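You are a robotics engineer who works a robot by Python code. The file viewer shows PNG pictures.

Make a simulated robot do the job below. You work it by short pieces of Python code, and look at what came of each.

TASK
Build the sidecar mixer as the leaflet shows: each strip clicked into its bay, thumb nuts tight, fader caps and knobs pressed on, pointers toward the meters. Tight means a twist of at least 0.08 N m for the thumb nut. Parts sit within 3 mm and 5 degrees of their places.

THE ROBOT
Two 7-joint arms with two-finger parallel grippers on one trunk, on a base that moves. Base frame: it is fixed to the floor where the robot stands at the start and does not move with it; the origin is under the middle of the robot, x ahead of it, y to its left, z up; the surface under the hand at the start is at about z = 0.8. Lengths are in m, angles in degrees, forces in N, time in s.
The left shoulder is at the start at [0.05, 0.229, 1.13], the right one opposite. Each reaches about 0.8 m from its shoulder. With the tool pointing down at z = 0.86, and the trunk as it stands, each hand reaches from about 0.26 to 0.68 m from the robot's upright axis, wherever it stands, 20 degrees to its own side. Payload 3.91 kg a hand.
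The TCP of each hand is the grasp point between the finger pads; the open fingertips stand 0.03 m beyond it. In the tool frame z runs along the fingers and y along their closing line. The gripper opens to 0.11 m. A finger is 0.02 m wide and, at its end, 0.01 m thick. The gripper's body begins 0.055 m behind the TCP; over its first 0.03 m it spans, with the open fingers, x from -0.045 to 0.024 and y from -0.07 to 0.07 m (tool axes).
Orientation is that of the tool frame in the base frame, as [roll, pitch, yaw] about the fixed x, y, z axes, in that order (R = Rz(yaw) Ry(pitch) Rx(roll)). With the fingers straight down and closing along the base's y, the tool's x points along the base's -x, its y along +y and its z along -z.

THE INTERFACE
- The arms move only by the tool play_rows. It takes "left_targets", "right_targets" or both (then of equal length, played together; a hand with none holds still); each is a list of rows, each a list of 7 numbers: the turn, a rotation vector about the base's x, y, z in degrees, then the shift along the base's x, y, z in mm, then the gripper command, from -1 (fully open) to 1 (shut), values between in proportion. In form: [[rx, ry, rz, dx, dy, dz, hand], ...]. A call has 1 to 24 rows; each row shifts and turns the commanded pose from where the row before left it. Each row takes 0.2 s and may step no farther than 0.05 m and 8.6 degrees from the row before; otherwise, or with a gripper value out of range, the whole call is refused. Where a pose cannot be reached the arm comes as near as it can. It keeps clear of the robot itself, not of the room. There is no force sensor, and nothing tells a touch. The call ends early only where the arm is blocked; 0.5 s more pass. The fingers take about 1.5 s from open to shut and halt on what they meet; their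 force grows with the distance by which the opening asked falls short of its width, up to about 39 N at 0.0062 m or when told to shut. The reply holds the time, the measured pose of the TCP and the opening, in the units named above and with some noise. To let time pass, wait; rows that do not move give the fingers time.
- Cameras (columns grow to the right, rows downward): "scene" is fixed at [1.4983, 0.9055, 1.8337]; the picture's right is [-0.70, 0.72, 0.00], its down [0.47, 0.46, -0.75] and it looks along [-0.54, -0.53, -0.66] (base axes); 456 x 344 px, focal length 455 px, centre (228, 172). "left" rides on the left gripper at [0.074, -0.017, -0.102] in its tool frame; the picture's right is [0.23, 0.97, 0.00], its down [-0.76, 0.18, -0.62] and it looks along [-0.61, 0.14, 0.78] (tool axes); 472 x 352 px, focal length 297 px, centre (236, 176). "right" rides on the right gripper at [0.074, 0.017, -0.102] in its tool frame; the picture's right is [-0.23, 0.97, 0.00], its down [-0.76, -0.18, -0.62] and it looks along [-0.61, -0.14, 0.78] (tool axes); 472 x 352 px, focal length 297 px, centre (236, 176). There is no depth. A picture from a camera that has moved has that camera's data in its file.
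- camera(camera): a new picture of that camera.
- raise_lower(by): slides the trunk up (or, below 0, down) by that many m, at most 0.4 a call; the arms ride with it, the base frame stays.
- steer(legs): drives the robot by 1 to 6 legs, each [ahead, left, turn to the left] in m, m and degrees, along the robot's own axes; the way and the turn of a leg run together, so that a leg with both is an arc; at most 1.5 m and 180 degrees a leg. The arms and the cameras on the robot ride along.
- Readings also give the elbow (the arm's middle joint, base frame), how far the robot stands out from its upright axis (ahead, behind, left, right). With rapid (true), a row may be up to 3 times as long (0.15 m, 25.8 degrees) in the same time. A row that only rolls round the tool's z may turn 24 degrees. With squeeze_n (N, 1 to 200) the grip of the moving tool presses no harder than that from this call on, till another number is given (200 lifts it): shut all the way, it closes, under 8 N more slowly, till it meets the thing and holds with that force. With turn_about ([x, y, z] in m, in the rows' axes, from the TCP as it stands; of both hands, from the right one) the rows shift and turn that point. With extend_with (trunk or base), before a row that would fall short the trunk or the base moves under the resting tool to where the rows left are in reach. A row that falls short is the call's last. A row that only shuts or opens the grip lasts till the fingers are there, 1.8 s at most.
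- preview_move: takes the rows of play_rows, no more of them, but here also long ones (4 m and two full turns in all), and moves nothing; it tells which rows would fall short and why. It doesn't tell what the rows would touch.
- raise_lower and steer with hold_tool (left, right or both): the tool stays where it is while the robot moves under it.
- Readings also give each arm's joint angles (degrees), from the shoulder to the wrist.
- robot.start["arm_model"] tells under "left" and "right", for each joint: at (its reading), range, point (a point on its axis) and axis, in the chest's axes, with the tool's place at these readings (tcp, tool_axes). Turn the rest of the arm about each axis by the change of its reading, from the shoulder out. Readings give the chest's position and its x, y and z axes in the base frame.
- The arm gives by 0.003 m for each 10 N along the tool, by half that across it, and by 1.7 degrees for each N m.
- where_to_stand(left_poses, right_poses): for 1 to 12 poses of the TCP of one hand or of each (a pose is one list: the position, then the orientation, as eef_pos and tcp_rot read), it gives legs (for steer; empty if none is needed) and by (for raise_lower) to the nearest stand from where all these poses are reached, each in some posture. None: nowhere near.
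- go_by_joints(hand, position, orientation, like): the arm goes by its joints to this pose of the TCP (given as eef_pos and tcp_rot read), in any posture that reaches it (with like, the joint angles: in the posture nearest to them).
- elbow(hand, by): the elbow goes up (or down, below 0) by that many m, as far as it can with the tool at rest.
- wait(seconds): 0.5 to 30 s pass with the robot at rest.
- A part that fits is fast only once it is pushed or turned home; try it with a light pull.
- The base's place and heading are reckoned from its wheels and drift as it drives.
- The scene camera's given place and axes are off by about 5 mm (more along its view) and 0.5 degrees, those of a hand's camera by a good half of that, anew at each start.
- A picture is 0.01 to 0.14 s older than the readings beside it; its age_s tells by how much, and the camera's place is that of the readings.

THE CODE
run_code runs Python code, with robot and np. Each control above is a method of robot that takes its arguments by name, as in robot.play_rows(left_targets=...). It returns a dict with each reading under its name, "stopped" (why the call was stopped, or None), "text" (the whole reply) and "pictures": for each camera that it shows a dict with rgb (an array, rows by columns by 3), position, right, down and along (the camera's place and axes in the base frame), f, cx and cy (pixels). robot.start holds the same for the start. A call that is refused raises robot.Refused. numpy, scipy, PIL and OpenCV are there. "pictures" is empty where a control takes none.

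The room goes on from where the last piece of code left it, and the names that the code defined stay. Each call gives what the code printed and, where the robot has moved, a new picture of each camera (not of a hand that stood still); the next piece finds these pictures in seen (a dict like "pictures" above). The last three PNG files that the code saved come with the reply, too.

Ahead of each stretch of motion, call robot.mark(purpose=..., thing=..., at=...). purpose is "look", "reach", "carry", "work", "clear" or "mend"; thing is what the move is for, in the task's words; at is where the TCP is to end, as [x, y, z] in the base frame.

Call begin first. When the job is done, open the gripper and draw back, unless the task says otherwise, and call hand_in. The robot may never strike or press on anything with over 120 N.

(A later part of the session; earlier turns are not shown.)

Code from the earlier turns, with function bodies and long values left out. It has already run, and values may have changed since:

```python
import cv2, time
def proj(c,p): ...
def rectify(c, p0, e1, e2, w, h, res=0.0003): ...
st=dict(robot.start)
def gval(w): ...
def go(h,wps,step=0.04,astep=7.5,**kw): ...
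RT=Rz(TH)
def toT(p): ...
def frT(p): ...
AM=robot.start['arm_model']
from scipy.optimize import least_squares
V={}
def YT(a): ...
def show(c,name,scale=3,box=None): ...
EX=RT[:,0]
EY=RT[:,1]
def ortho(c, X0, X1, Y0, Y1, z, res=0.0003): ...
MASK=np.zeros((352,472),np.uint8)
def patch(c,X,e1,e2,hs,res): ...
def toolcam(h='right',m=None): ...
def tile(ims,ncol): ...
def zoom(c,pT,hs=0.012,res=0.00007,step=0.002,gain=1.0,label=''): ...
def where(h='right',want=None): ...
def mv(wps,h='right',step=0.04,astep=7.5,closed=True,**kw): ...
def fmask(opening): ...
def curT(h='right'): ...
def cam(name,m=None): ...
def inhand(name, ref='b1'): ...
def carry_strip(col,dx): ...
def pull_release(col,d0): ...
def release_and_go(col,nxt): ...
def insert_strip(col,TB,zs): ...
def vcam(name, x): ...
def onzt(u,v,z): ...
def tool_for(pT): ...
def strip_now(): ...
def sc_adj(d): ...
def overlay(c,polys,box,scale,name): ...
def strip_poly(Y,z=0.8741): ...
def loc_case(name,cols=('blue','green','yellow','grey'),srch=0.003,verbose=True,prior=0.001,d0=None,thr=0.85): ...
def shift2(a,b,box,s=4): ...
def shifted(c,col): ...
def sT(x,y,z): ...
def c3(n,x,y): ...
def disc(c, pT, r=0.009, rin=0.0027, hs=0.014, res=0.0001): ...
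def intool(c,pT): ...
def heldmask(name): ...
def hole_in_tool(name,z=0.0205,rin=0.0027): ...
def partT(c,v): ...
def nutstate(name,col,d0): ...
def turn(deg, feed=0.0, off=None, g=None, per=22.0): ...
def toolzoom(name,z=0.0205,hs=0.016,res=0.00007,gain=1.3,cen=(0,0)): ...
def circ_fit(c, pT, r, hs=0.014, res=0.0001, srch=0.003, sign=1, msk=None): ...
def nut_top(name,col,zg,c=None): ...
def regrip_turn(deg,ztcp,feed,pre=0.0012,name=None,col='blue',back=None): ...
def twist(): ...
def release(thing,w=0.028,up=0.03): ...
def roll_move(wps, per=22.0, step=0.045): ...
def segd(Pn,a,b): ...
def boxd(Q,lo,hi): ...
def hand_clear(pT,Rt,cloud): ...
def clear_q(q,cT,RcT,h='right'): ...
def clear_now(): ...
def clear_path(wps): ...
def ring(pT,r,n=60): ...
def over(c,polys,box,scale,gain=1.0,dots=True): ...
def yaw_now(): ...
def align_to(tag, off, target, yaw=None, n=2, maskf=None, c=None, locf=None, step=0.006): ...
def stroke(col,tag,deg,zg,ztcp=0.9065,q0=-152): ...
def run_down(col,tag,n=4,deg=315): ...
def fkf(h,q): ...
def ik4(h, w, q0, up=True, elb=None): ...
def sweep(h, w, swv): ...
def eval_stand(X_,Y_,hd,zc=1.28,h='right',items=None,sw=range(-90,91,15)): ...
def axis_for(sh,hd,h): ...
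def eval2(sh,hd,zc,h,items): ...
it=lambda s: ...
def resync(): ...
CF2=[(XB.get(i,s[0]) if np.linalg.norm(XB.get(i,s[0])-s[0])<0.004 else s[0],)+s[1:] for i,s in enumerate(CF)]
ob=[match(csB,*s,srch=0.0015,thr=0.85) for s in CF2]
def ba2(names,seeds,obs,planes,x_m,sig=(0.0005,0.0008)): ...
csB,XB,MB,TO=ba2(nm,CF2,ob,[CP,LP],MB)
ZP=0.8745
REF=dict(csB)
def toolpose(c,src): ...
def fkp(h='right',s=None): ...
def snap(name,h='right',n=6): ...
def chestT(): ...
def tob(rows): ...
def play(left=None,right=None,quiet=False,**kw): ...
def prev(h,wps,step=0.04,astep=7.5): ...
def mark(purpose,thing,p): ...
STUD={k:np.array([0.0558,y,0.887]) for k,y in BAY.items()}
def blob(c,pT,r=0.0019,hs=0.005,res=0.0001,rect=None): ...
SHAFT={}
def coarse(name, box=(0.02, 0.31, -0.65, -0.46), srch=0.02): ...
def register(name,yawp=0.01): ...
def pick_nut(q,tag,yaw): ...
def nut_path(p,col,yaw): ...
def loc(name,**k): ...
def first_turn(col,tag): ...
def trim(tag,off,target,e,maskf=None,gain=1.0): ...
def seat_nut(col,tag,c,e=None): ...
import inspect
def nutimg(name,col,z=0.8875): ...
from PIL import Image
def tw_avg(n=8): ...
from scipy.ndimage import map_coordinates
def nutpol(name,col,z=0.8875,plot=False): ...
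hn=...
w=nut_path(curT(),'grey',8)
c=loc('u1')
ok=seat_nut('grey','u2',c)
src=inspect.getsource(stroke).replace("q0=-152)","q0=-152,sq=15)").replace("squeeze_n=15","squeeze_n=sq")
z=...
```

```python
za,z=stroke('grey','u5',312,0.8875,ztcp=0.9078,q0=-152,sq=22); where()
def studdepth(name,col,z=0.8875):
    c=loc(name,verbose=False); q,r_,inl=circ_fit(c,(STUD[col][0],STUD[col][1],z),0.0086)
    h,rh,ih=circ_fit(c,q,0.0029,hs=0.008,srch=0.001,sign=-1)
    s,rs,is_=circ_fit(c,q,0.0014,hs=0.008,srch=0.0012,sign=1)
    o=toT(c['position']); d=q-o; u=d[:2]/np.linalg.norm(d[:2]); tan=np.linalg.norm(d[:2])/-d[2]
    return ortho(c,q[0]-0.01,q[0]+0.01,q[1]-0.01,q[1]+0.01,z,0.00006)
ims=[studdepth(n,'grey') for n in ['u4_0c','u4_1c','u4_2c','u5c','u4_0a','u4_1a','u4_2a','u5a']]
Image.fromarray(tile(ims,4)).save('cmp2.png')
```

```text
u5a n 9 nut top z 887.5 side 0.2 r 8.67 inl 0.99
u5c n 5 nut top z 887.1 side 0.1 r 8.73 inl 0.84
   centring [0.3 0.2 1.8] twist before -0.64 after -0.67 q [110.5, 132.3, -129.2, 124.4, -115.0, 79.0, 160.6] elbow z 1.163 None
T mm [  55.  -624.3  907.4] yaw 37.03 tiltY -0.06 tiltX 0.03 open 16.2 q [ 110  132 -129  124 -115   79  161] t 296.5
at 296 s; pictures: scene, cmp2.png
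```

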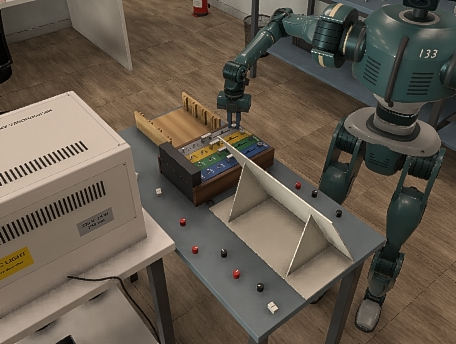

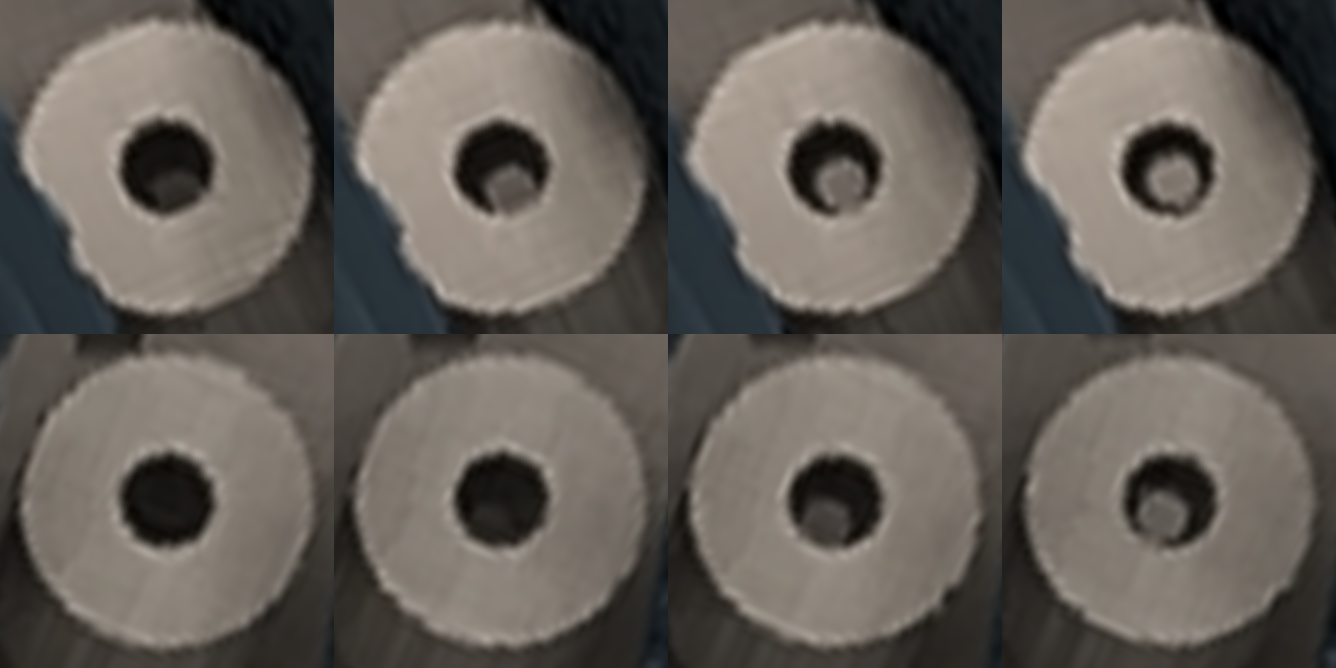

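```python
KN={'red0':(0.039,-0.314),'red1':(0.423,-0.4155),'red2':(0.458,-0.304),'red3':(0.427,-0.167),'blk0':(0.0254,-0.2555),'blk4':(0.032,-0.152),'blk1':(0.409,-0.244),'blk2':(0.4055,-0.096),'cap0':(0.093,-0.374),'cap3':(0.42,-0.033),'cap1':(0.410,-0.572),'cap2':(0.427,-0.698)}
vis={}
for k,p in KN.items():
    L=[]
    for n,v in V.items():
        if 'st' not in v or v.get('h','right')!='right': continue
        try: c=cam(n)
        except Exception: continue
        P_=frT((p[0],p[1],0.815)); d=(P_-c['position'])@c['along']
        if d<0.03: continue
        u=proj(c,P_)
        if 15<u[0]<457 and 15<u[1]<337 and fmask(v['st']['right_opening'])[int(u[1]),int(u[0])]==0: L.append((round(d,3),n))
    vis[k]=sorted(L); print(k,[(float(a),b) for a,b in vis[k][:8]])
ims=[]
for k in ['red0','blk0','blk4','cap0']:
    for d,n in vis[k][:5]:
        c=cam(n); u=proj(c,frT((*KN[k],0.809))); s=int(0.022*297/d); im=cv2.getRectSubPix(np.asarray(c['rgb']).astype(np.uint8),(2*s,2*s),(float(u[0]),float(u[1])))
        im=cv2.resize(im,(300,300),interpolation=cv2.INTER_CUBIC); im=np.clip(im*1.4,0,255).astype(np.uint8); cv2.putText(im,k+' '+n,(3,16),0,0.55,(255,255,0),1); ims.append(im)
Image.fromarray(tile(ims,5)).save('cmp2.png')
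```

```text
red0 [(0.233, 'q1'), (0.324, 'n2'), (0.336, 'n1'), (0.34, 'a1'), (0.416, 'a0')]
red1 [(0.162, 'o4'), (0.177, 'o3'), (0.209, 'o2'), (0.225, 'm2'), (0.266, 'm1'), (0.373, 'n1'), (0.38, 'm0'), (0.387, 'j1')]
red2 [(0.229, 'o2'), (0.639, 'a0')]
red3 [(0.669, 'a0')]
blk0 [(0.216, 'q1'), (0.337, 'a1'), (0.429, 'a0')]
blk4 [(0.467, 'a0')]
blk1 [(0.634, 'a0')]
blk2 [(0.458, 'q0'), (0.681, 'a0')]
cap0 [(0.201, 'n6'), (0.236, 'n9_2c'), (0.236, 'n9_3c'), (0.236, 'o0'), (0.237, 'n8c'), (0.237, 'n9_0c'), (0.237, 'n9_1c'), (0.24, 'n7')]
cap3 []
cap1 [(0.125, 'm4'), (0.125, 'n0'), (0.141, 'm3'), (0.204, 'o2'), (0.214, 'm2'), (0.264, 'm1'), (0.525, 'a0'), (0.544, 'a1')]
cap2 [(0.193, 'm4'), (0.193, 'n0'), (0.209, 'm3'), (0.223, 'm2'), (0.279, 'm1'), (0.422, 'm0')]
at 296 s; pictures: cmp2.png
```

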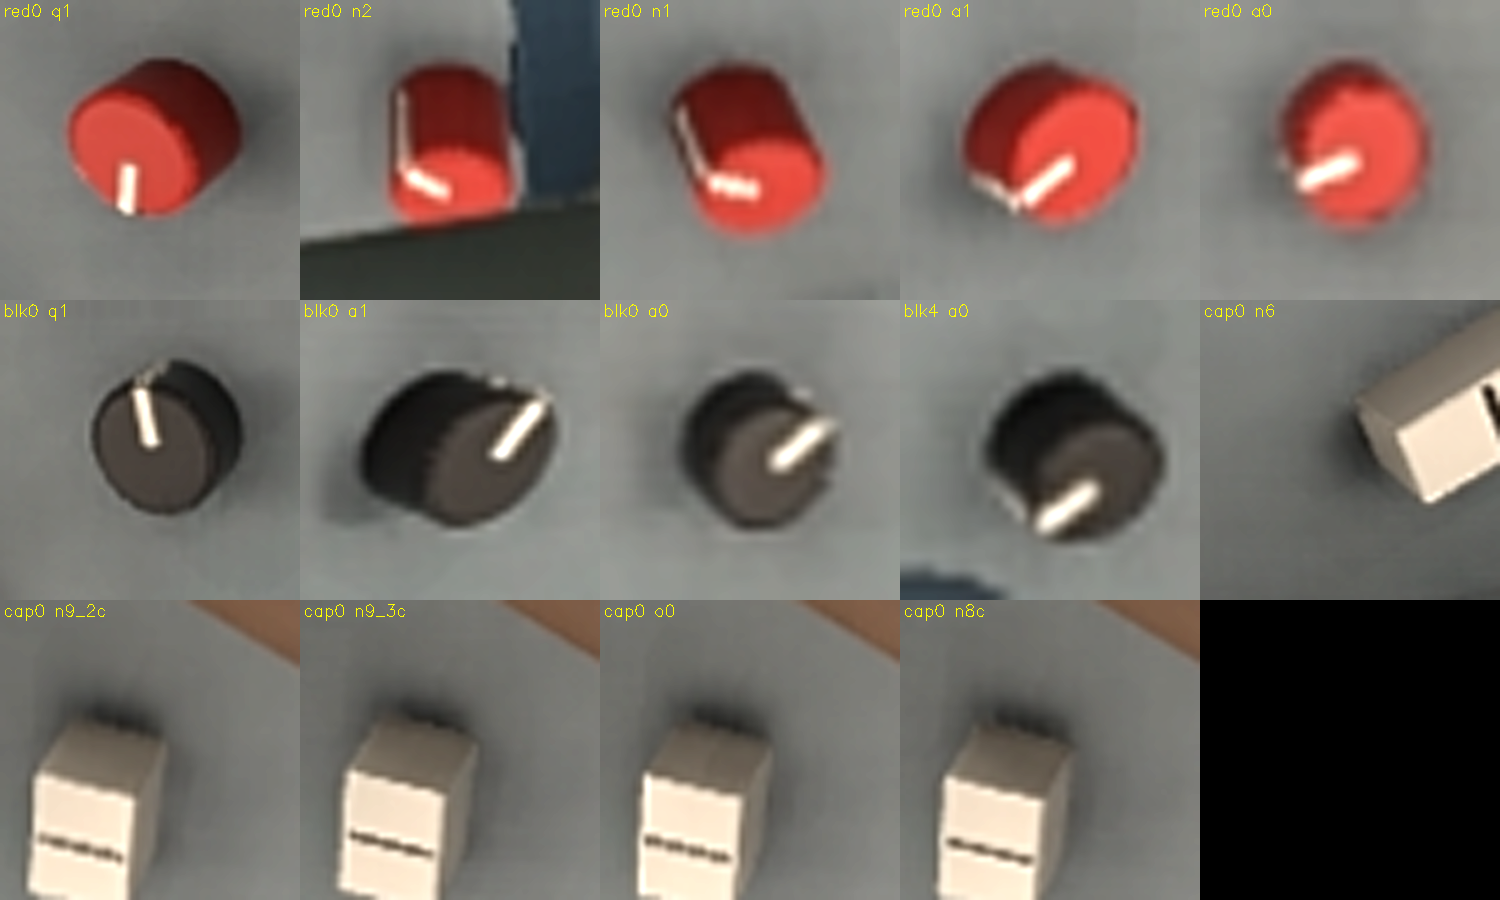

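```python
ZK=0.8178
def pointer(im,cx,cy,res,rmax=0.0078):
    # angle of the white bar in an ortho picture (up = +first axis, left = +second axis), ccw from up
    g=im.astype(np.float32).min(2); yy,xx=np.mgrid[:g.shape[0],:g.shape[1]]; u=(cy-yy)*res; v=(cx-xx)*res; r=np.hypot(u,v)
    m=r<rmax; bg=np.median(g[m]); top=np.percentile(g[m],98); w=np.clip((g-bg)/(top-bg)-0.3,0,0.6)*m
    a=np.arctan2((w*v).sum(),(w*u).sum())
    for it in range(3):
        s=u*np.cos(a)+v*np.sin(a); t=-u*np.sin(a)+v*np.cos(a); ww=w*(s>0.0022)*(s<rmax-0.0006)*(abs(t)<0.0028)
        a0=np.arctan2((ww*v).sum(),(ww*u).sum()); sm=(ww*s).sum()/ww.sum(); tm=(ww*t).sum()/ww.sum()
        sl=(ww*(s-sm)*(t-tm)).sum()/(ww*(s-sm)**2).sum(); a1=a+np.arctan(sl); a=a0
    return np.degrees(a0),np.degrees(a1)
def topdisc(im,res,red,r=0.009,cx=None,cy=None,srch=0.003,ok=None):
    f=im.astype(np.float32)
    n=im.shape[0]; cx=(n-1)/2 if cx is None else cx; cy=(n-1)/2 if cy is None else cy
    yy,xx=np.mgrid[:n,:im.shape[1]]; ref=np.median(f[np.hypot(xx-cx,yy-cy)*res<0.005],0)
    L=np.log(f+10); d=np.linalg.norm(L-np.log(ref+10),axis=2); g=cv2.GaussianBlur(np.clip(d,0,0.7),(0,0),1.5)
    white=cv2.dilate((f.min(2)>max(ref.min()+70,0)).astype(np.uint8),np.ones((9,9))) if not red else cv2.dilate((f.min(2)>170).astype(np.uint8),np.ones((9,9)))
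    th=np.linspace(0,2*np.pi,120,endpoint=False); rr=r/res
    for sr in (srch,0.0012,0.0008):
        t=np.arange(-sr/res,sr/res+1,0.5); pts=[];ws=[]
        for a in th:
            co=[cy+(rr+t)*np.sin(a),cx+(rr+t)*np.cos(a)]
            if ok is not None and map_coordinates(ok.astype(np.float32),[[cy+rr*np.sin(a)],[cx+rr*np.cos(a)]],order=0)[0]<0.5: continue
            pr=map_coordinates(g,co,order=1,mode='nearest'); dg=np.gradient(pr); k=np.argmax(dg)
            if 0<k<len(t)-1: pts.append([co[1][k],co[0][k]]); ws.append(dg[k])
        pts=np.array(pts); ws=np.sqrt(np.clip(np.array(ws)/np.percentile(ws,70),0,1))
        s=least_squares(lambda v: np.r_[ws*(np.hypot(pts[:,0]-v[0],pts[:,1]-v[1])-v[2]),(v[2]-r/res)*1.0],[cx,cy,r/res],loss='cauchy',f_scale=1.5); cx,cy,rr=s.x
    return cx,cy,rr*res,np.mean(np.abs(s.fun[:-1])<2.5),pts
def knob(c,q,red,z=None,srch=0.004,hs=0.016,r=0.0088):
    z=ZK if z is None else z; res=0.0001; im=ortho(c,q[0]-hs,q[0]+hs,q[1]-hs,q[1]+hs,z,res)
    cx,cy,rr,inl,pts=topdisc(im,res,red,r,hs/res,hs/res,srch); a0,a1=pointer(im,cx,cy,res)
    v=np.clip(im*1.4,0,255).astype(np.uint8).copy(); cv2.circle(v,(int(cx*16),int(cy*16)),int(rr/res*16),(0,255,0),1,cv2.LINE_AA,4)
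    cv2.line(v,(int(cx),int(cy)),(int(cx-120*np.sin(np.radians(a0))),int(cy-120*np.cos(np.radians(a0)))),(0,255,255),1)
    return dict(p=np.array([q[0]+hs-cy*res,q[1]+hs-cx*res,z]),r=rr,inl=inl,phi=a0,phi1=a1,im=v)
ims=[]
for k,n in [('red0','q1'),('red0','n1'),('red0','a1'),('blk0','q1'),('blk0','a1'),('blk4','a0'),('red1','o4'),('red1','o3'),('red1','o2'),('red1','m2'),('red2','o2'),('blk2','q0'),('red3','a0'),('blk1','a0'),('blk2','a0')]:
    o=knob(cam(n),KN[k],k[0]=='r'); print(k,n,np.round(o['p']*1000,1),'r %.2f inl %.2f phi %.1f %.1f'%(o['r']*1000,o['inl'],o['phi'],o['phi1'])); ims.append(o['im'])
Image.fromarray(tile(ims,5)).save('cmp2.png')
sg=SHAFT['gain','blue']
clear_path([dict(p=frT(p),R=YT(y)) for p,y in [((0.058,-0.62,0.94),37),((0.105,-0.47,0.95),80),((0.09,-0.35,0.93),120),((0.039,-0.314,0.87),120),((0.039,-0.314,0.833),120),((0.1,-0.4,0.95),120),((0.2,-0.5,0.95),120),((sg[0],sg[1],0.93),120),((sg[0],sg[1],0.91),120),((sg[0],sg[1],0.91),110),((sg[0],sg[1],0.91),100)]])
```

```text
red0 q1 [  38.  -311.8  817.8] r 7.77 inl 0.78 phi -36.6 -36.6
red0 n1 [  39.3 -314.2  817.8] r 8.53 inl 0.73 phi -25.1 -40.1
red0 a1 [  38.6 -314.2  817.8] r 8.16 inl 0.69 phi -30.6 -35.0
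blk0 q1 [  25.5 -251.9  817.8] r 8.14 inl 0.64 phi 167.8 167.0
blk0 a1 [  25.4 -254.2  817.8] r 8.54 inl 0.68 phi 158.2 166.1
blk4 a0 [  30.5 -149.9  817.8] r 8.69 inl 0.71 phi 25.5 -8.1
red1 o4 [ 422.4 -415.6  817.8] r 7.48 inl 0.81 phi 171.2 169.5
red1 o3 [ 423.9 -415.4  817.8] r 7.54 inl 0.76 phi 170.8 169.8
red1 o2 [ 423.9 -415.8  817.8] r 8.43 inl 0.64 phi 172.0 169.6
red1 m2 [ 423.9 -417.   817.8] r 8.57 inl 0.83 phi 160.1 170.5
red2 o2 [ 456.1 -307.7  817.8] r 8.60 inl 0.80 phi 151.7 163.0
blk2 q0 [406.8 -96.1 817.8] r 9.56 inl 0.81 phi -71.7 -105.0
red3 a0 [ 424.6 -167.   817.8] r 7.41 inl 0.69 phi -148.5 -148.7
blk1 a0 [ 409.4 -244.8  817.8] r 9.51 inl 0.57 phi -116.9 -69.9
blk2 a0 [406.8 -97.2 817.8] r 9.72 inl 0.61 phi -31.7 -33.9
[ 0.058 -0.62   0.94 ] [ 110  132 -123  128 -111   84  162] 0.0 {'body': 225, 'motor': 212, 'cam': 291, 'wrist': 232, 'fing': 209, 'fore': 271, 'upper': 404, 'bridge': 213} [-0.23 -0.7   1.17]
[ 0.105 -0.47   0.95 ] [ 107   97 -131  136 -109   75  160] 0.0 {'body': 80, 'motor': 101, 'cam': 170, 'wrist': 117, 'fing': 67, 'fore': 166, 'upper': 388, 'bridge': 165} [-0.05 -0.71  1.22]
[ 0.09 -0.35  0.93] [  97   64 -128  137 -113   66  155] 0.0 {'body': 72, 'motor': 113, 'cam': 105, 'wrist': 111, 'fing': 52, 'fore': 162, 'upper': 286, 'bridge': 199} [ 0.09 -0.62  1.25]
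[ 0.039 -0.314  0.87 ] [  77   52 -124  135 -129   67  172] 0.0 {'body': 85, 'motor': 126, 'cam': 116, 'wrist': 124, 'fing': 65, 'fore': 172, 'upper': 205, 'bridge': 235} [ 0.13 -0.57  1.19]
[ 0.039 -0.314  0.833] [  71   50 -124  129 -134   64  172] 0.0 {'body': 66, 'motor': 107, 'cam': 97, 'wrist': 105, 'fing': 53, 'fore': 156, 'upper': 191, 'bridge': 233} [ 0.12 -0.56  1.17]
[ 0.1  -0.4   0.95] [  87   80 -113  138 -110   73  139] 0.0 {'body': 73, 'motor': 114, 'cam': 126, 'wrist': 112, 'fing': 53, 'fore': 164, 'upper': 346, 'bridge': 184} [ 0.03 -0.68  1.23]
[ 0.2  -0.5   0.95] [  90   88 -111  115  -99   72  107] 0.0 {'body': 30, 'motor': 56, 'cam': 119, 'wrist': 65, 'fing': 52, 'fore': 106, 'upper': 370, 'bridge': 77} [-0.01 -0.7   1.24]
[ 0.273 -0.487  0.93 ] [  88   75 -110   98  -94   68  102] 0.0 {'body': 37, 'motor': 17, 'cam': 95, 'wrist': 27, 'fing': 61, 'fore': 54, 'upper': 323, 'bridge': 5} [ 0.05 -0.66  1.23]
[ 0.273 -0.487  0.91 ] [  85   73 -111   96  -94   65  102] 0.0 {'body': 43, 'motor': 22, 'cam': 96, 'wrist': 27, 'fing': 67, 'fore': 43, 'upper': 316, 'bridge': 5} [ 0.06 -0.65  1.23]
[ 0.273 -0.487  0.91 ] [  85   73 -111   96  -94   65  112] 0.0 {'body': 46, 'motor': 25, 'cam': 97, 'wrist': 27, 'fing': 67, 'fore': 43, 'upper': 316, 'bridge': 5} [ 0.06 -0.65  1.23]
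[ 0.273 -0.487  0.91 ] [  85   73 -111   96  -94   65  122] 0.0 {'body': 47, 'motor': 25, 'cam': 99, 'wrist': 27, 'fing': 63, 'fore': 43, 'upper': 316, 'bridge': 4} [ 0.06 -0.65  1.23]
at 296 s; pictures: cmp2.png
```

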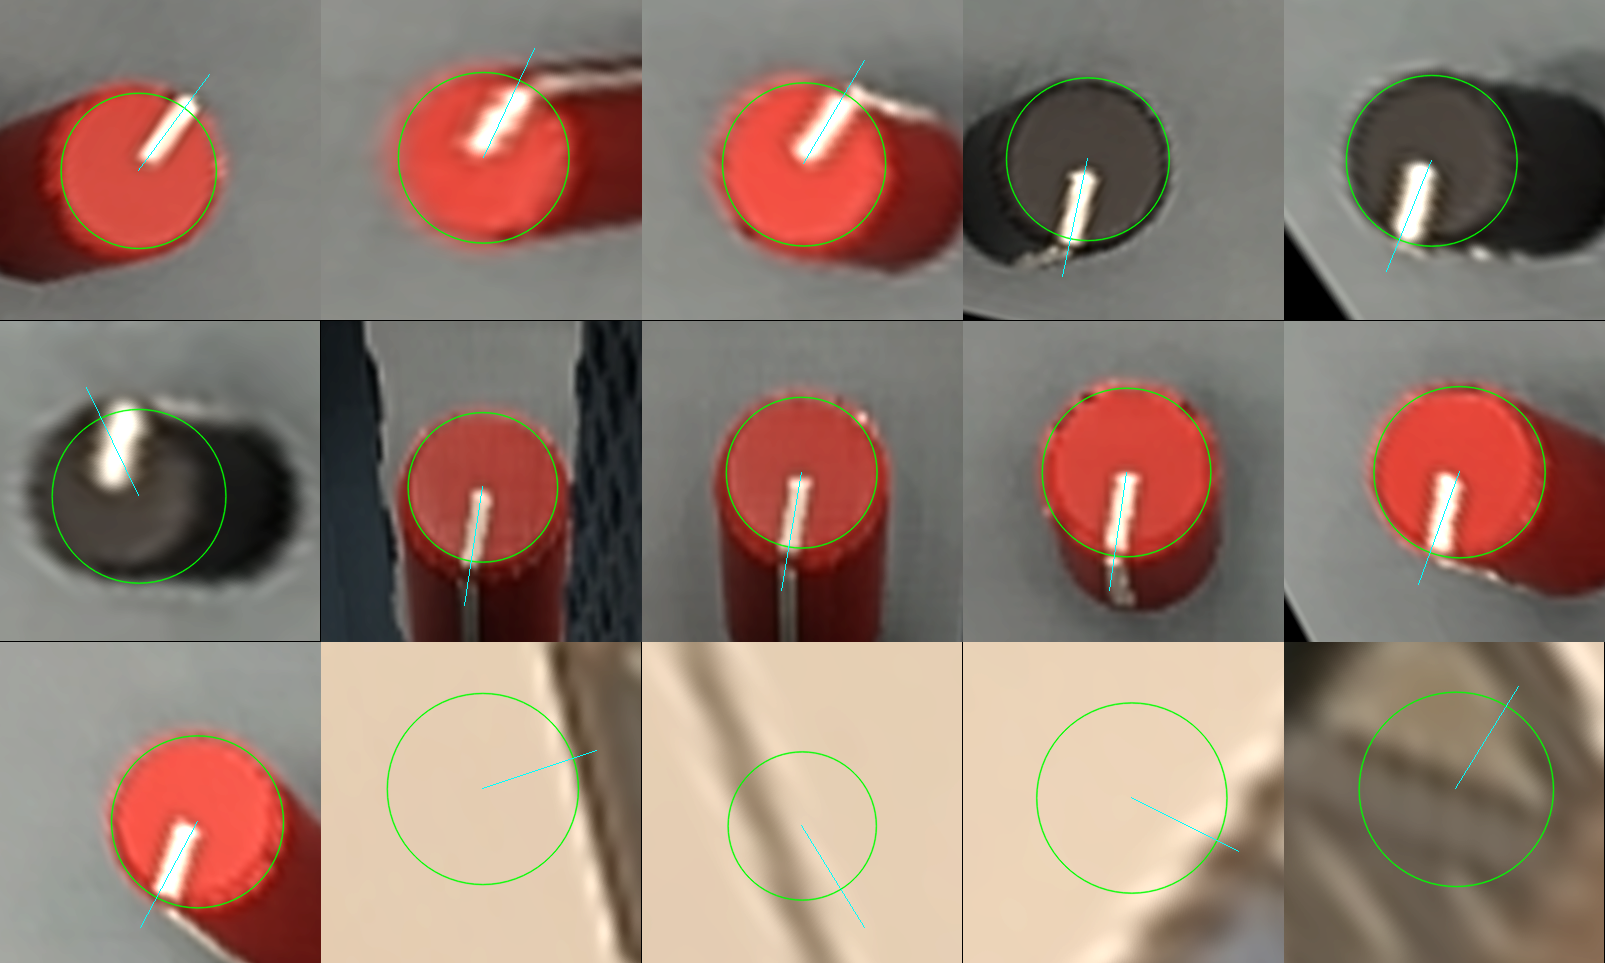

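```python
sg=SHAFT['gain','grey']
clear_path([dict(p=frT(p),R=YT(y)) for p,y in [((0.058,-0.62,0.94),40),((0.105,-0.47,0.95),90),((0.09,-0.35,0.93),130),((0.039,-0.314,0.87),145),((0.039,-0.314,0.833),145),((0.1,-0.38,0.94),150),((0.15,-0.5,0.955),160),((0.24,-0.6,0.955),175),((sg[0],sg[1],0.93),181),((sg[0],sg[1],0.91),181)]])
print(len(XB)); print(sorted([tuple(np.round(toT(x)*1000).astype(int).tolist()) for x in XB.values()]))
```

```text
[ 0.058 -0.62   0.94 ] [ 109  132 -123  128 -111   84  159] 0.0 {'body': 228, 'motor': 213, 'cam': 293, 'wrist': 232, 'fing': 211, 'fore': 271, 'upper': 404, 'bridge': 211} [-0.23 -0.7   1.17]
[ 0.105 -0.47   0.95 ] [ 107   97 -131  136 -109   75  150] 0.0 {'body': 77, 'motor': 107, 'cam': 166, 'wrist': 117, 'fing': 63, 'fore': 167, 'upper': 388, 'bridge': 168} [-0.05 -0.71  1.22]
[ 0.09 -0.35  0.93] [  96   64 -128  137 -113   66  145] 0.0 {'body': 74, 'motor': 115, 'cam': 90, 'wrist': 111, 'fing': 53, 'fore': 162, 'upper': 286, 'bridge': 187} [ 0.09 -0.62  1.25]
[ 0.039 -0.314  0.87 ] [  83   50 -130  135 -129   64  150] 0.0 {'body': 95, 'motor': 132, 'cam': 87, 'wrist': 124, 'fing': 72, 'fore': 171, 'upper': 200, 'bridge': 214} [ 0.14 -0.56  1.2 ]
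[ 0.039 -0.314  0.833] [  77   47 -131  129 -133   61  151] 0.0 {'body': 76, 'motor': 113, 'cam': 68, 'wrist': 105, 'fing': 61, 'fore': 155, 'upper': 182, 'bridge': 211} [ 0.14 -0.55  1.18]
[ 0.1  -0.38  0.94] [  95   73 -124  137 -111   69  115] 0.0 {'body': 81, 'motor': 117, 'cam': 67, 'wrist': 107, 'fing': 57, 'fore': 159, 'upper': 323, 'bridge': 165} [ 0.06 -0.66  1.24]
[ 0.15  -0.5    0.955] [  98   96 -119  126 -103   74   71] 0.0 {'body': 61, 'motor': 103, 'cam': 118, 'wrist': 98, 'fing': 55, 'fore': 143, 'upper': 387, 'bridge': 136} [-0.05 -0.71  1.23]
[ 0.24  -0.6    0.955] [ 100   92 -117   98  -93   73   30] 0.0 {'body': 118, 'motor': 158, 'cam': 185, 'wrist': 144, 'fing': 141, 'fore': 169, 'upper': 380, 'bridge': 63} [-0.03 -0.7   1.24]
[ 0.273 -0.625  0.93 ] [  96   85 -119   85  -87   67   17] 0.0 {'body': 143, 'motor': 182, 'cam': 207, 'wrist': 165, 'fing': 168, 'fore': 179, 'upper': 364, 'bridge': 33} [ 0.   -0.69  1.24]
[ 0.273 -0.625  0.91 ] [  93   84 -121   84  -86   63   16] 0.0 {'body': 143, 'motor': 182, 'cam': 208, 'wrist': 165, 'fing': 170, 'fore': 175, 'upper': 358, 'bridge': 33} [ 0.01 -0.69  1.24]
48
[(34, -493, 871), (34, -479, 871), (35, -585, 871), (35, -572, 871), (35, -539, 871), (35, -525, 871), (74, -623, 875), (77, -578, 875), (77, -532, 875), (77, -486, 875), (81, -634, 875), (83, -589, 875), (84, -543, 875), (84, -497, 875), (97, -634, 875), (99, -589, 875), (100, -543, 875), (100, -496, 875), (123, -635, 875), (123, -544, 875), (124, -497, 875), (138, -635, 874), (138, -589, 875), (138, -544, 875), (139, -497, 875), (146, -624, 875), (146, -578, 875), (146, -532, 874), (147, -487, 875), (159, -624, 898), (159, -579, 898), (159, -533, 899), (160, -487, 897), (193, -578, 898), (193, -533, 899), (193, -487, 898), (212, -583, 875), (212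, -537, 875), (212, -491, 875), (212, -482, 875), (255, -574, 875), (255, -537, 875), (255, -528, 875), (255, -492, 875), (255, -482, 874), (296, -527, 875), (296, -493, 875), (296, -481, 875)]
at 296 s; pictures: none, as the robot has not moved
```

```python
release('thumb nut',0.028)
q=np.array([0.0388,-0.3135,ZK]); mark('reach','red knob',frT((q[0],q[1],0.833)))
p=curT()
mv([dict(p=frT(p+[0.002,0,0.033]),R=YT(40),g=gval(0.034),step=0.02),dict(p=frT((0.105,-0.47,0.95)),R=YT(88),astep=8.4),dict(p=frT((0.088,-0.36,0.93)),R=YT(122),astep=8.4),dict(p=frT((0.045,-0.318,0.885)),R=YT(143),astep=8.4),dict(p=frT((q[0],q[1],0.856)),R=YT(145),step=0.015)])
clear_now(); snap('k0h'); o=knob(cam('k0h'),q,True,r=0.0075); print(o['p'],o['r'],o['inl'],o['phi'],o['phi1'])
Image.fromarray(tile([o['im'],zoom(cam('k0h'),(q[0],q[1],0.7993),hs=0.016,res=0.0001)],2)).resize((1284,642)).save('cmp2.png'); show(V['k0h'],'a.png',2)
```

```text
T mm [  39.7 -313.8  855.6] yaw 145.06 tiltY 0.01 tiltX -0.29 open 34.0 q [  73   52 -121  133 -131   68  146] t 301.2 err [ 0.9 -0.3 -0.4] 
clear mm {'body': 87, 'motor': 124, 'cam': 79, 'wrist': 116, 'fing': 65, 'fore': 165, 'upper': 201, 'bridge': 211} elbow [ 0.122 -0.572  1.174]
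[ 0.038  -0.3124  0.8178] 0.007384095724492011 0.896551724137931 -37.10901022786809 -37.66497971074335
at 301 s; pictures: scene, right, cmp2.png, a.png
```

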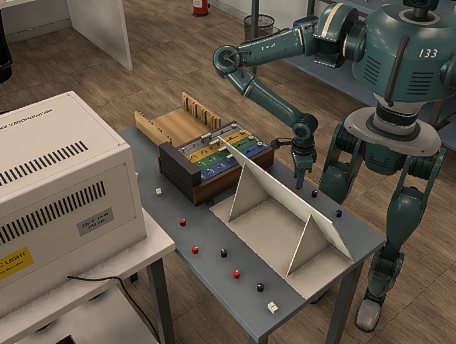

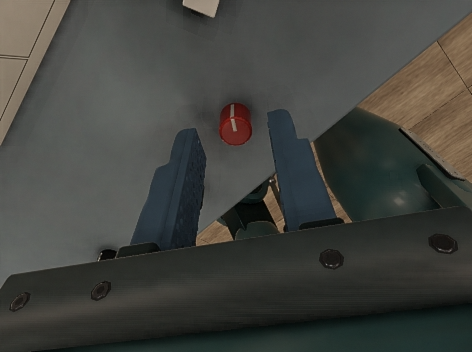

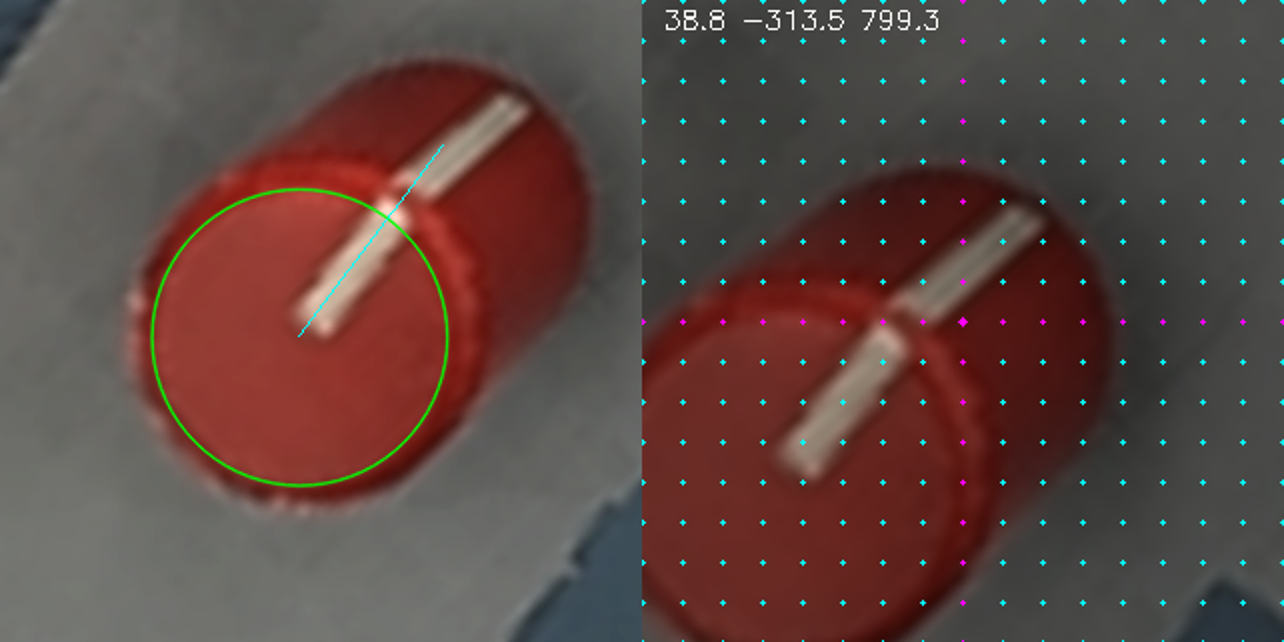

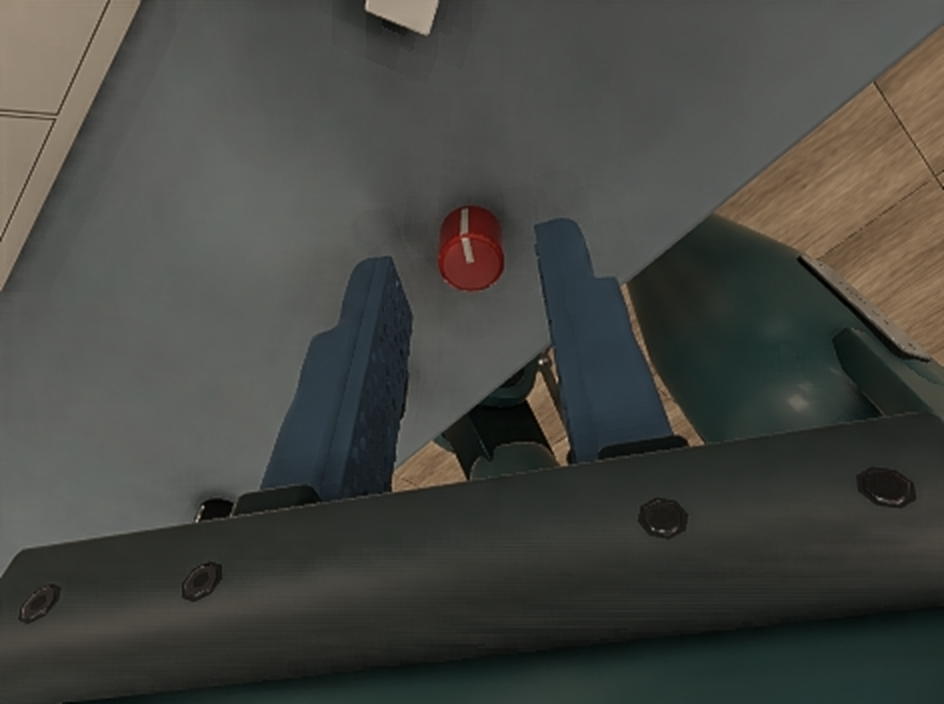

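```python
def knob_in_tool(name,z,red):
    c=dict(toolcam()); c['rgb']=V[name]['rgb']; c['mask']=np.zeros_like(MASK); res=0.0001; hs=0.014
    # picture as seen from above: up = tool +x, left = tool -y
    im=rectify(c,np.array([hs,-hs,z]),np.array([0,1.,0]),np.array([-1.,0,0]),2*hs,2*hs,res)
    cx,cy,rr,inl,pts=topdisc(im,res,red,0.0075,hs/res,hs/res,0.002); a0,a1=pointer(im,cx,cy,res)
    v=np.clip(im*(1.4 if red else 2.0),0,255).astype(np.uint8).copy(); cv2.circle(v,(int(cx*16),int(cy*16)),int(rr/res*16),(0,255,0),1,cv2.LINE_AA,4)
    cv2.line(v,(int(cx),int(cy)),(int(cx-120*np.sin(np.radians(a0))),int(cy-120*np.cos(np.radians(a0)))),(0,255,255),1)
    # psi: pointer angle minus hand yaw
    return dict(p=np.array([hs-cy*res,-hs+cx*res,z]),r=rr,inl=inl,psi=(a0+360)%360-180,psi1=(a1+360)%360-180,im=v)
q=o['p']; mv([dict(p=frT((q[0],q[1],0.833)),R=YT(145),step=0.008)])
snap('k0d'); o2=knob(cam('k0d'),q,True,r=0.0075); print(o2['p'],o2['r'],o2['inl'],o2['phi'],o2['phi1'])
go('right',[dict(g=1.0,n=1)],quiet=True,squeeze_n=200); where(); snap('k0g')
ih=knob_in_tool('k0g',curT()[2]-ZK,True); print(np.round(ih['p']*1000,2),ih['r'],ih['inl'],ih['psi'],ih['psi1'],'expected',o2['phi']-yaw_now())
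Image.fromarray(tile([o2['im'],ih['im']],2)).resize((1284,642)).save('cmp2.png')
```

```text
T mm [  37.2 -312.8  833.1] yaw 144.98 tiltY 0.10 tiltX 0.39 open 34.0 q [  69   51 -121  130 -134   66  146] t 302.3 err [-0.8 -0.4  0.1] 
[ 0.0374 -0.312   0.8178] 0.007604605805769504 0.8220338983050848 -38.64973293972114 -37.38645760980017
T mm [  37.5 -312.7  833. ] yaw 145.00 tiltY 0.08 tiltX 0.42 open 17.1 q [  69   51 -121  130 -134   66  146] t 303.0 
[ 0.21  0.06 15.19] 0.00728078903913947 0.6814159292035398 178.70258286523006 178.40301536636025 expected -183.65190633116575
at 303 s; pictures: scene, right, cmp2.png
```

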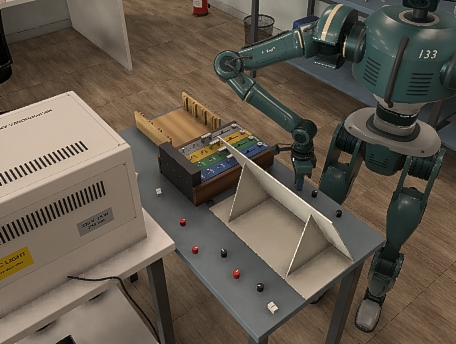

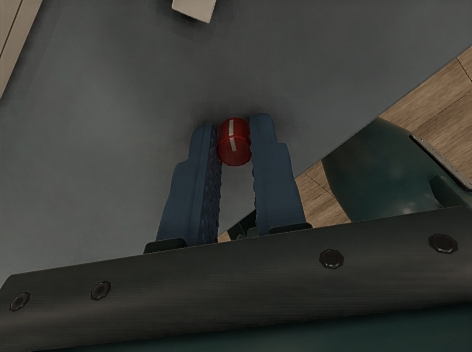

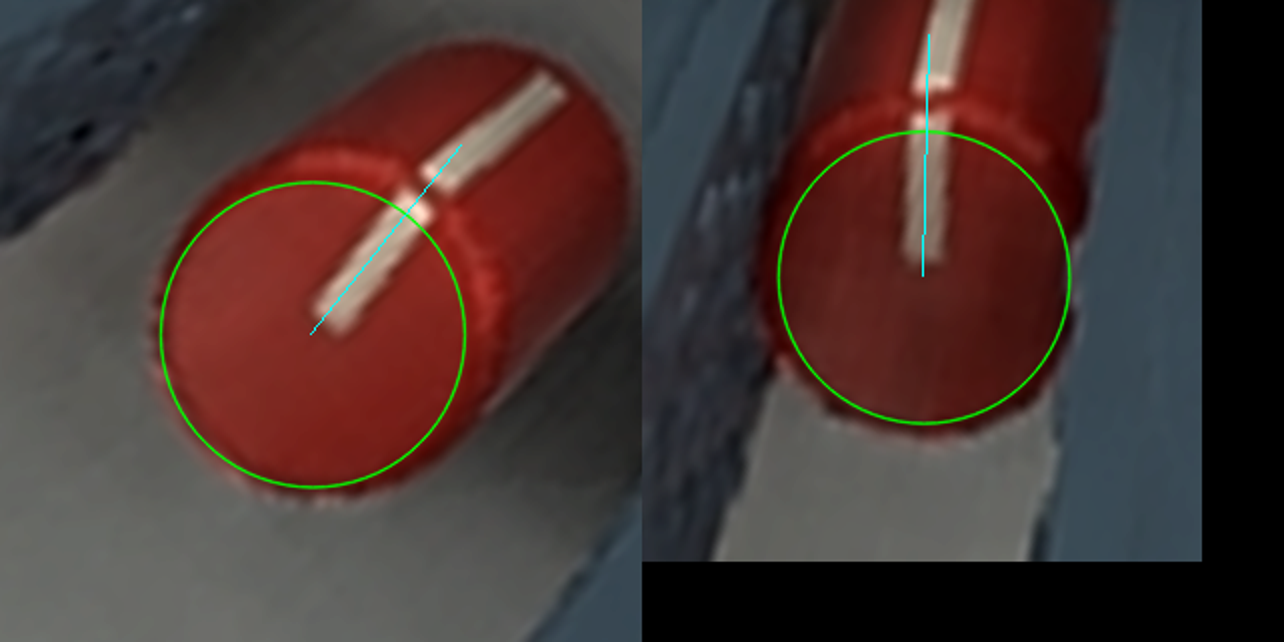

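```python
hk=ih['p'].copy(); HK=ZK-0.7993; yp=181.7; sg=SHAFT['gain','grey']
mark('carry','red knob',frT((sg[0],sg[1],0.912)))
p=curT()
mv([dict(p=frT(p+[0.002,0,0.03]),R=YT(145),step=0.02),dict(p=frT((0.095,-0.37,0.94)),R=YT(150)),dict(p=frT((0.15,-0.5,0.958)),R=YT(160),step=0.045),dict(p=frT((0.245,-0.605,0.955)),R=YT(177),step=0.045),dict(p=frT((sg[0],sg[1],0.935)),R=YT(yp),step=0.02)])
clear_now(); snap('k1'); V['k1']['mask']=heldmask('k1'); c=loc('k1'); print(np.round((partT(c,hk)-sg)*1000,1))
i2=knob_in_tool('k1',hk[2],True); print(np.round(i2['p']*1000,2),i2['r'],i2['inl'],i2['psi'],i2['psi1'])
show(V['k1'],'a.png',3)
```

```text
T mm [ 274.2 -625.3  935.6] yaw -178.00 tiltY -0.04 tiltX -0.22 open 17.1 q [  88   86 -109   86  -89   68   16] t 306.5 err [ 1.3 -0.1  0.6] 
clear mm {'body': 143, 'motor': 182, 'cam': 206, 'wrist': 165, 'fing': 168, 'fore': 180, 'upper': 364, 'bridge': 31} elbow [ 0.002 -0.691  1.236]
k1 7 T [ 275.  -625.5  935. ] d [ 0.8 -0.3 -0.6] [-0.01  0.01 -0.18] res px 0.03
[ 2.3 -0.4 31.6]
[ 0.14  0.14 15.19] 0.007600129805554059 0.8189655172413793 179.09286774183863 177.9127574691134
at 306 s; pictures: scene, right, a.png
```

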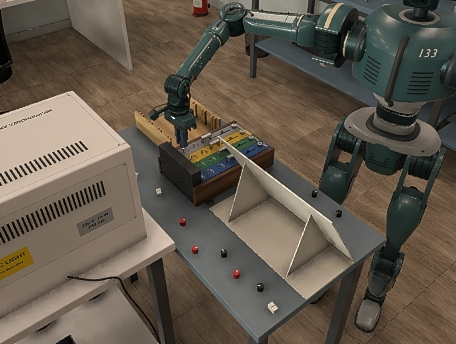

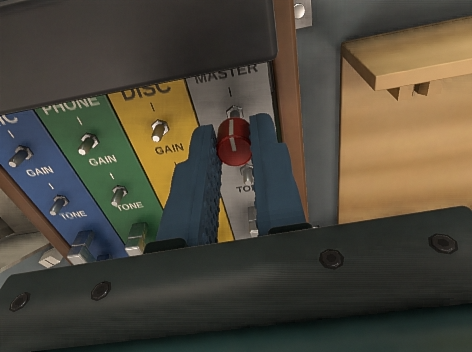

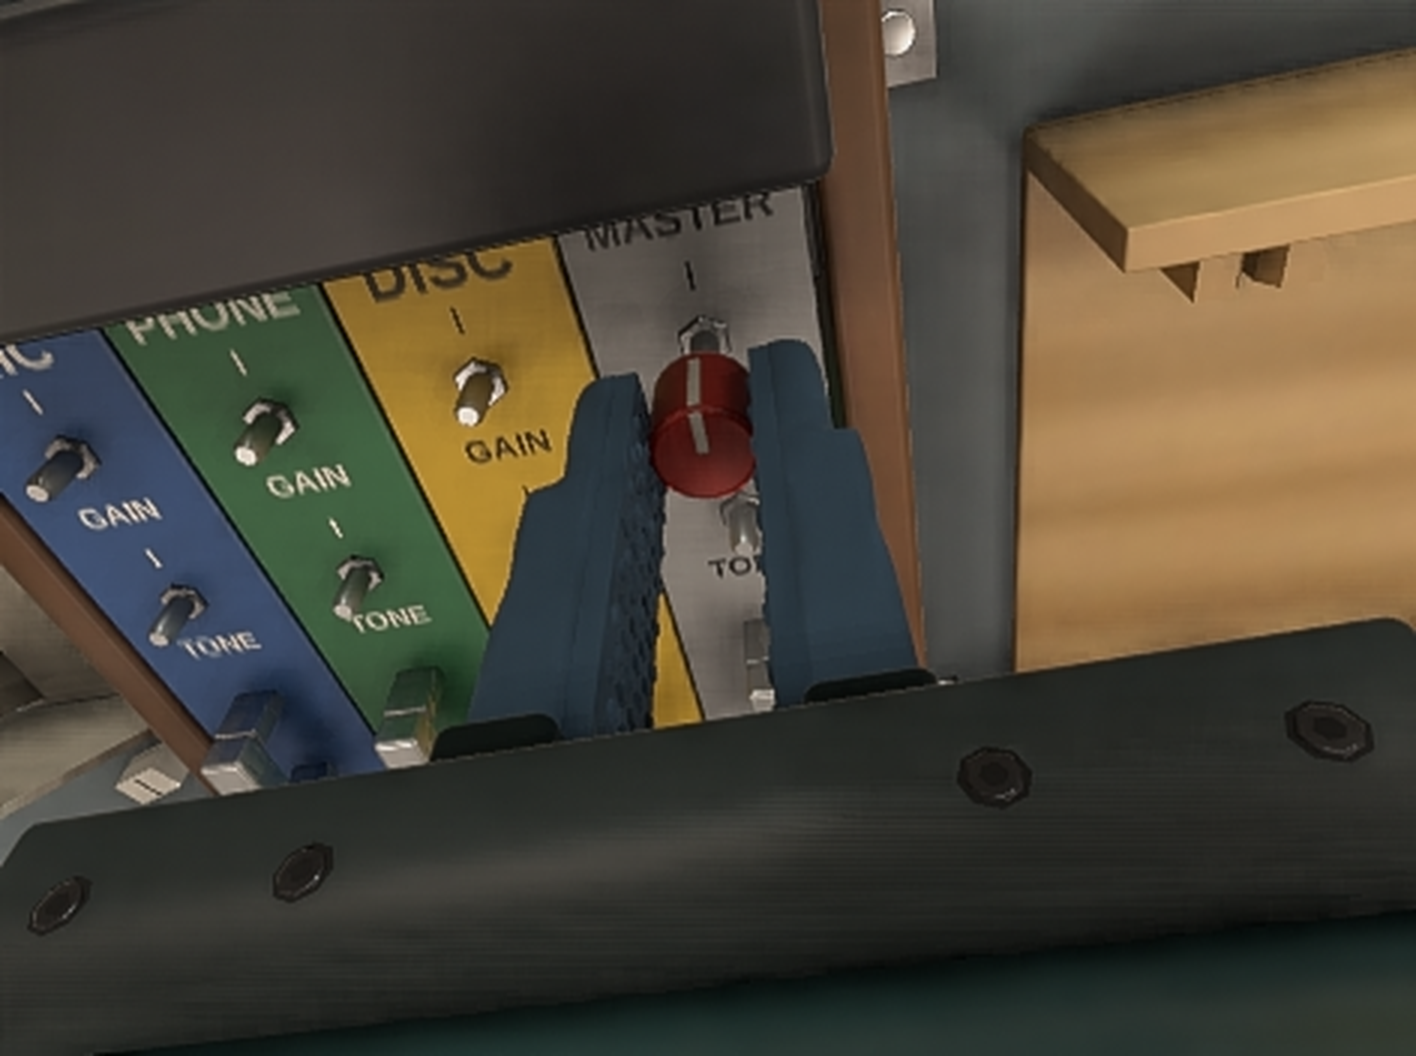

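```python
ims=[]
for kind,col in [('gain','blue'),('gain','green'),('gain','yellow'),('tone','green'),('tone','grey')]:
    s=SHAFT[kind,col]; ims.append(zoom(c,s,hs=0.008,res=0.00006,label=kind+col)); b=blob(c,s); print(kind,col,s,None if b is None else np.round((b-s)*1000,2))
for col in ['blue','green','yellow','grey']:
    s=SHAFT['gain',col]; ims.append(zoom(c,(s[0]+0.014,s[1],ZP),hs=0.008,res=0.00006,label='tick'+col))
ims.append(zoom(c,(sg[0],sg[1],ZP+0.002),hs=0.008,res=0.00006,label='hex'))
Image.fromarray(tile(ims,5)).save('cmp2.png')
```

```text
gain blue [ 0.2729 -0.4872  0.8882] None
gain green [ 0.2729 -0.5332  0.8882] [0.04 0.11 0.  ]
gain yellow [ 0.2729 -0.5792  0.8882] [-0.09  0.12  0.  ]
tone green [ 0.23   -0.533   0.8882] [-0.01  0.02  0.  ]
tone grey [ 0.23   -0.625   0.8882] None
at 306 s; pictures: cmp2.png
```

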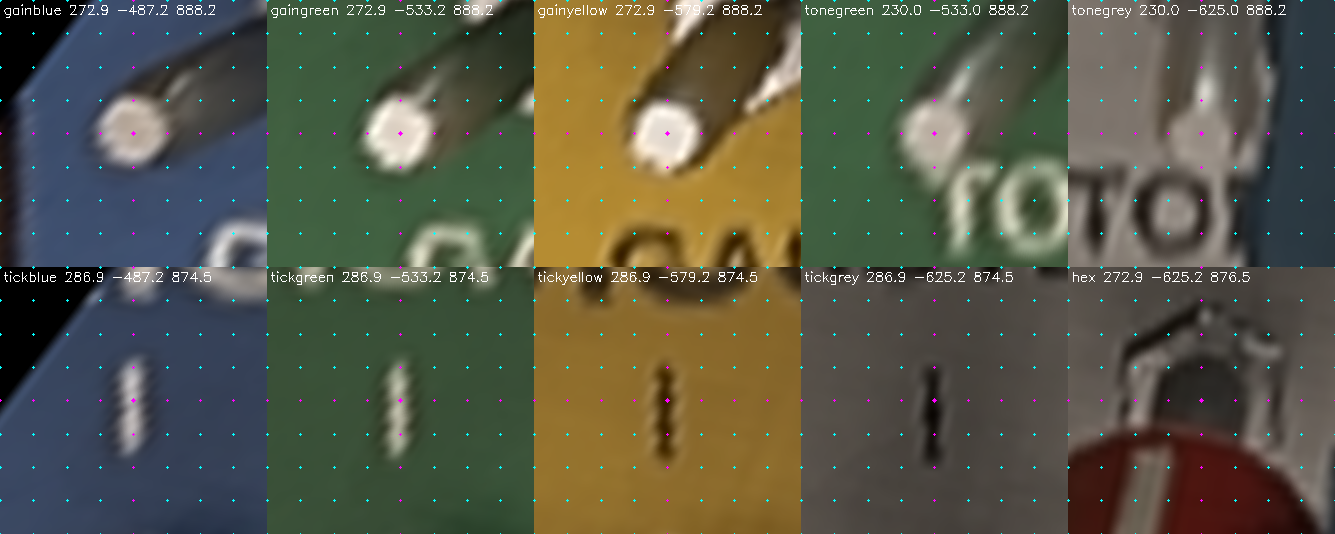

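```python
def addfeat(name,c,pts,hs=0.004):
    REF[name]=c
    for p in pts:
        X=frT(p)
        if patch(c,X,EX,EY,hs,0.001)[1].max()>0: print('covered',p); continue
        i=max(list(XB.keys()))+1 if isinstance(list(XB.keys())[0],(int,np.integer)) else 'f%d'%len(XB)
        XB[i]=X; ob[i]={name:proj(c,X)}
        if isinstance(CF2,dict): CF2[i]=(0,0,0,hs)
        else:
            while len(CF2)<=i: CF2.append((0,0,0,hs))
            CF2[i]=(0,0,0,hs)
print(type(CF2),type(ob),list(XB.keys())[-3:],len(CF2),len(ob))
PLACED=[]
def kmask(name):
    m=heldmask(name); c=cam(name)
    for kind,col in PLACED:
        s=SHAFT[kind,col]
        if kind=='lever': pts=[(s[0]+a,s[1]+b,z) for a in(-0.013,0.013) for b in(-0.008,0.008) for z in(0.876,0.893)]
        else: pts=[(s[0]+0.0095*np.cos(a),s[1]+0.0095*np.sin(a),z) for a in np.arange(0,6.28,0.4) for z in(0.877,0.897)]
        P_=np.array([frT(p) for p in pts])
        if ((P_-c['position'])@c['along']).min()<0.02: continue
        cv2.fillConvexPoly(m,cv2.convexHull(np.round(proj(c,P_)).astype(np.int32)),255)
    return m
```

```text
<class 'list'> <class 'list'> [52, 53, 60] 64 64
at 306 s; pictures: none, as the robot has not moved
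```

```python
def addfeat(name,c,pts,hs=0.004):
    REF[name]=c
    for p in pts:
        X=frT(p)
        if patch(c,X,EX,EY,hs,0.001)[1].max()>0: print('covered',p); continue
        i=len(CF2); XB[i]=X; ob.append({name:proj(c,X)}); CF2.append((0,0,0,hs))
addfeat('k1',c,[(0.2863,SHAFT['gain',k][1],ZP) for k in ('blue','green','yellow','grey')]+[(0.2435,SHAFT['tone',k][1],ZP) for k in ('blue','green')],hs=0.0045)
tgt=np.r_[sg[:2],0.8882+HK+0.002]
c,e=align_to('k2',hk,tgt,yaw=yp,c=c,maskf=kmask)
for i in range(2):
    if np.hypot(*e[:2])>0.0006: c,e=trim('k2',hk,tgt,e,maskf=kmask,gain=0.9)
print('yaw by vision',np.degrees(np.arctan2(*(-(RT.T@c['tp'][1][:,0]))[1::-1])))
show(V['k2'],'a.png',5,(150,70,320,200))
```

```text
k2 n 12 err mm [ 0.16 -0.88  0.48] T mm [ 272.3 -625.4  924.3] yaw -178.17 tiltY -0.16 tiltX -0.23 open 17.1 q [  86   85 -110   85  -88   66   16] t 307.3 
k2 n 11 err mm [-0.22  0.44  1.33] T mm [ 272.  -623.3  926. ] yaw -178.17 tiltY -0.13 tiltX -0.21 open 17.1 q [  86   85 -110   86  -89   66   16] t 307.9 
yaw by vision -178.26534794172568
at 308 s; pictures: scene, right, a.png
```

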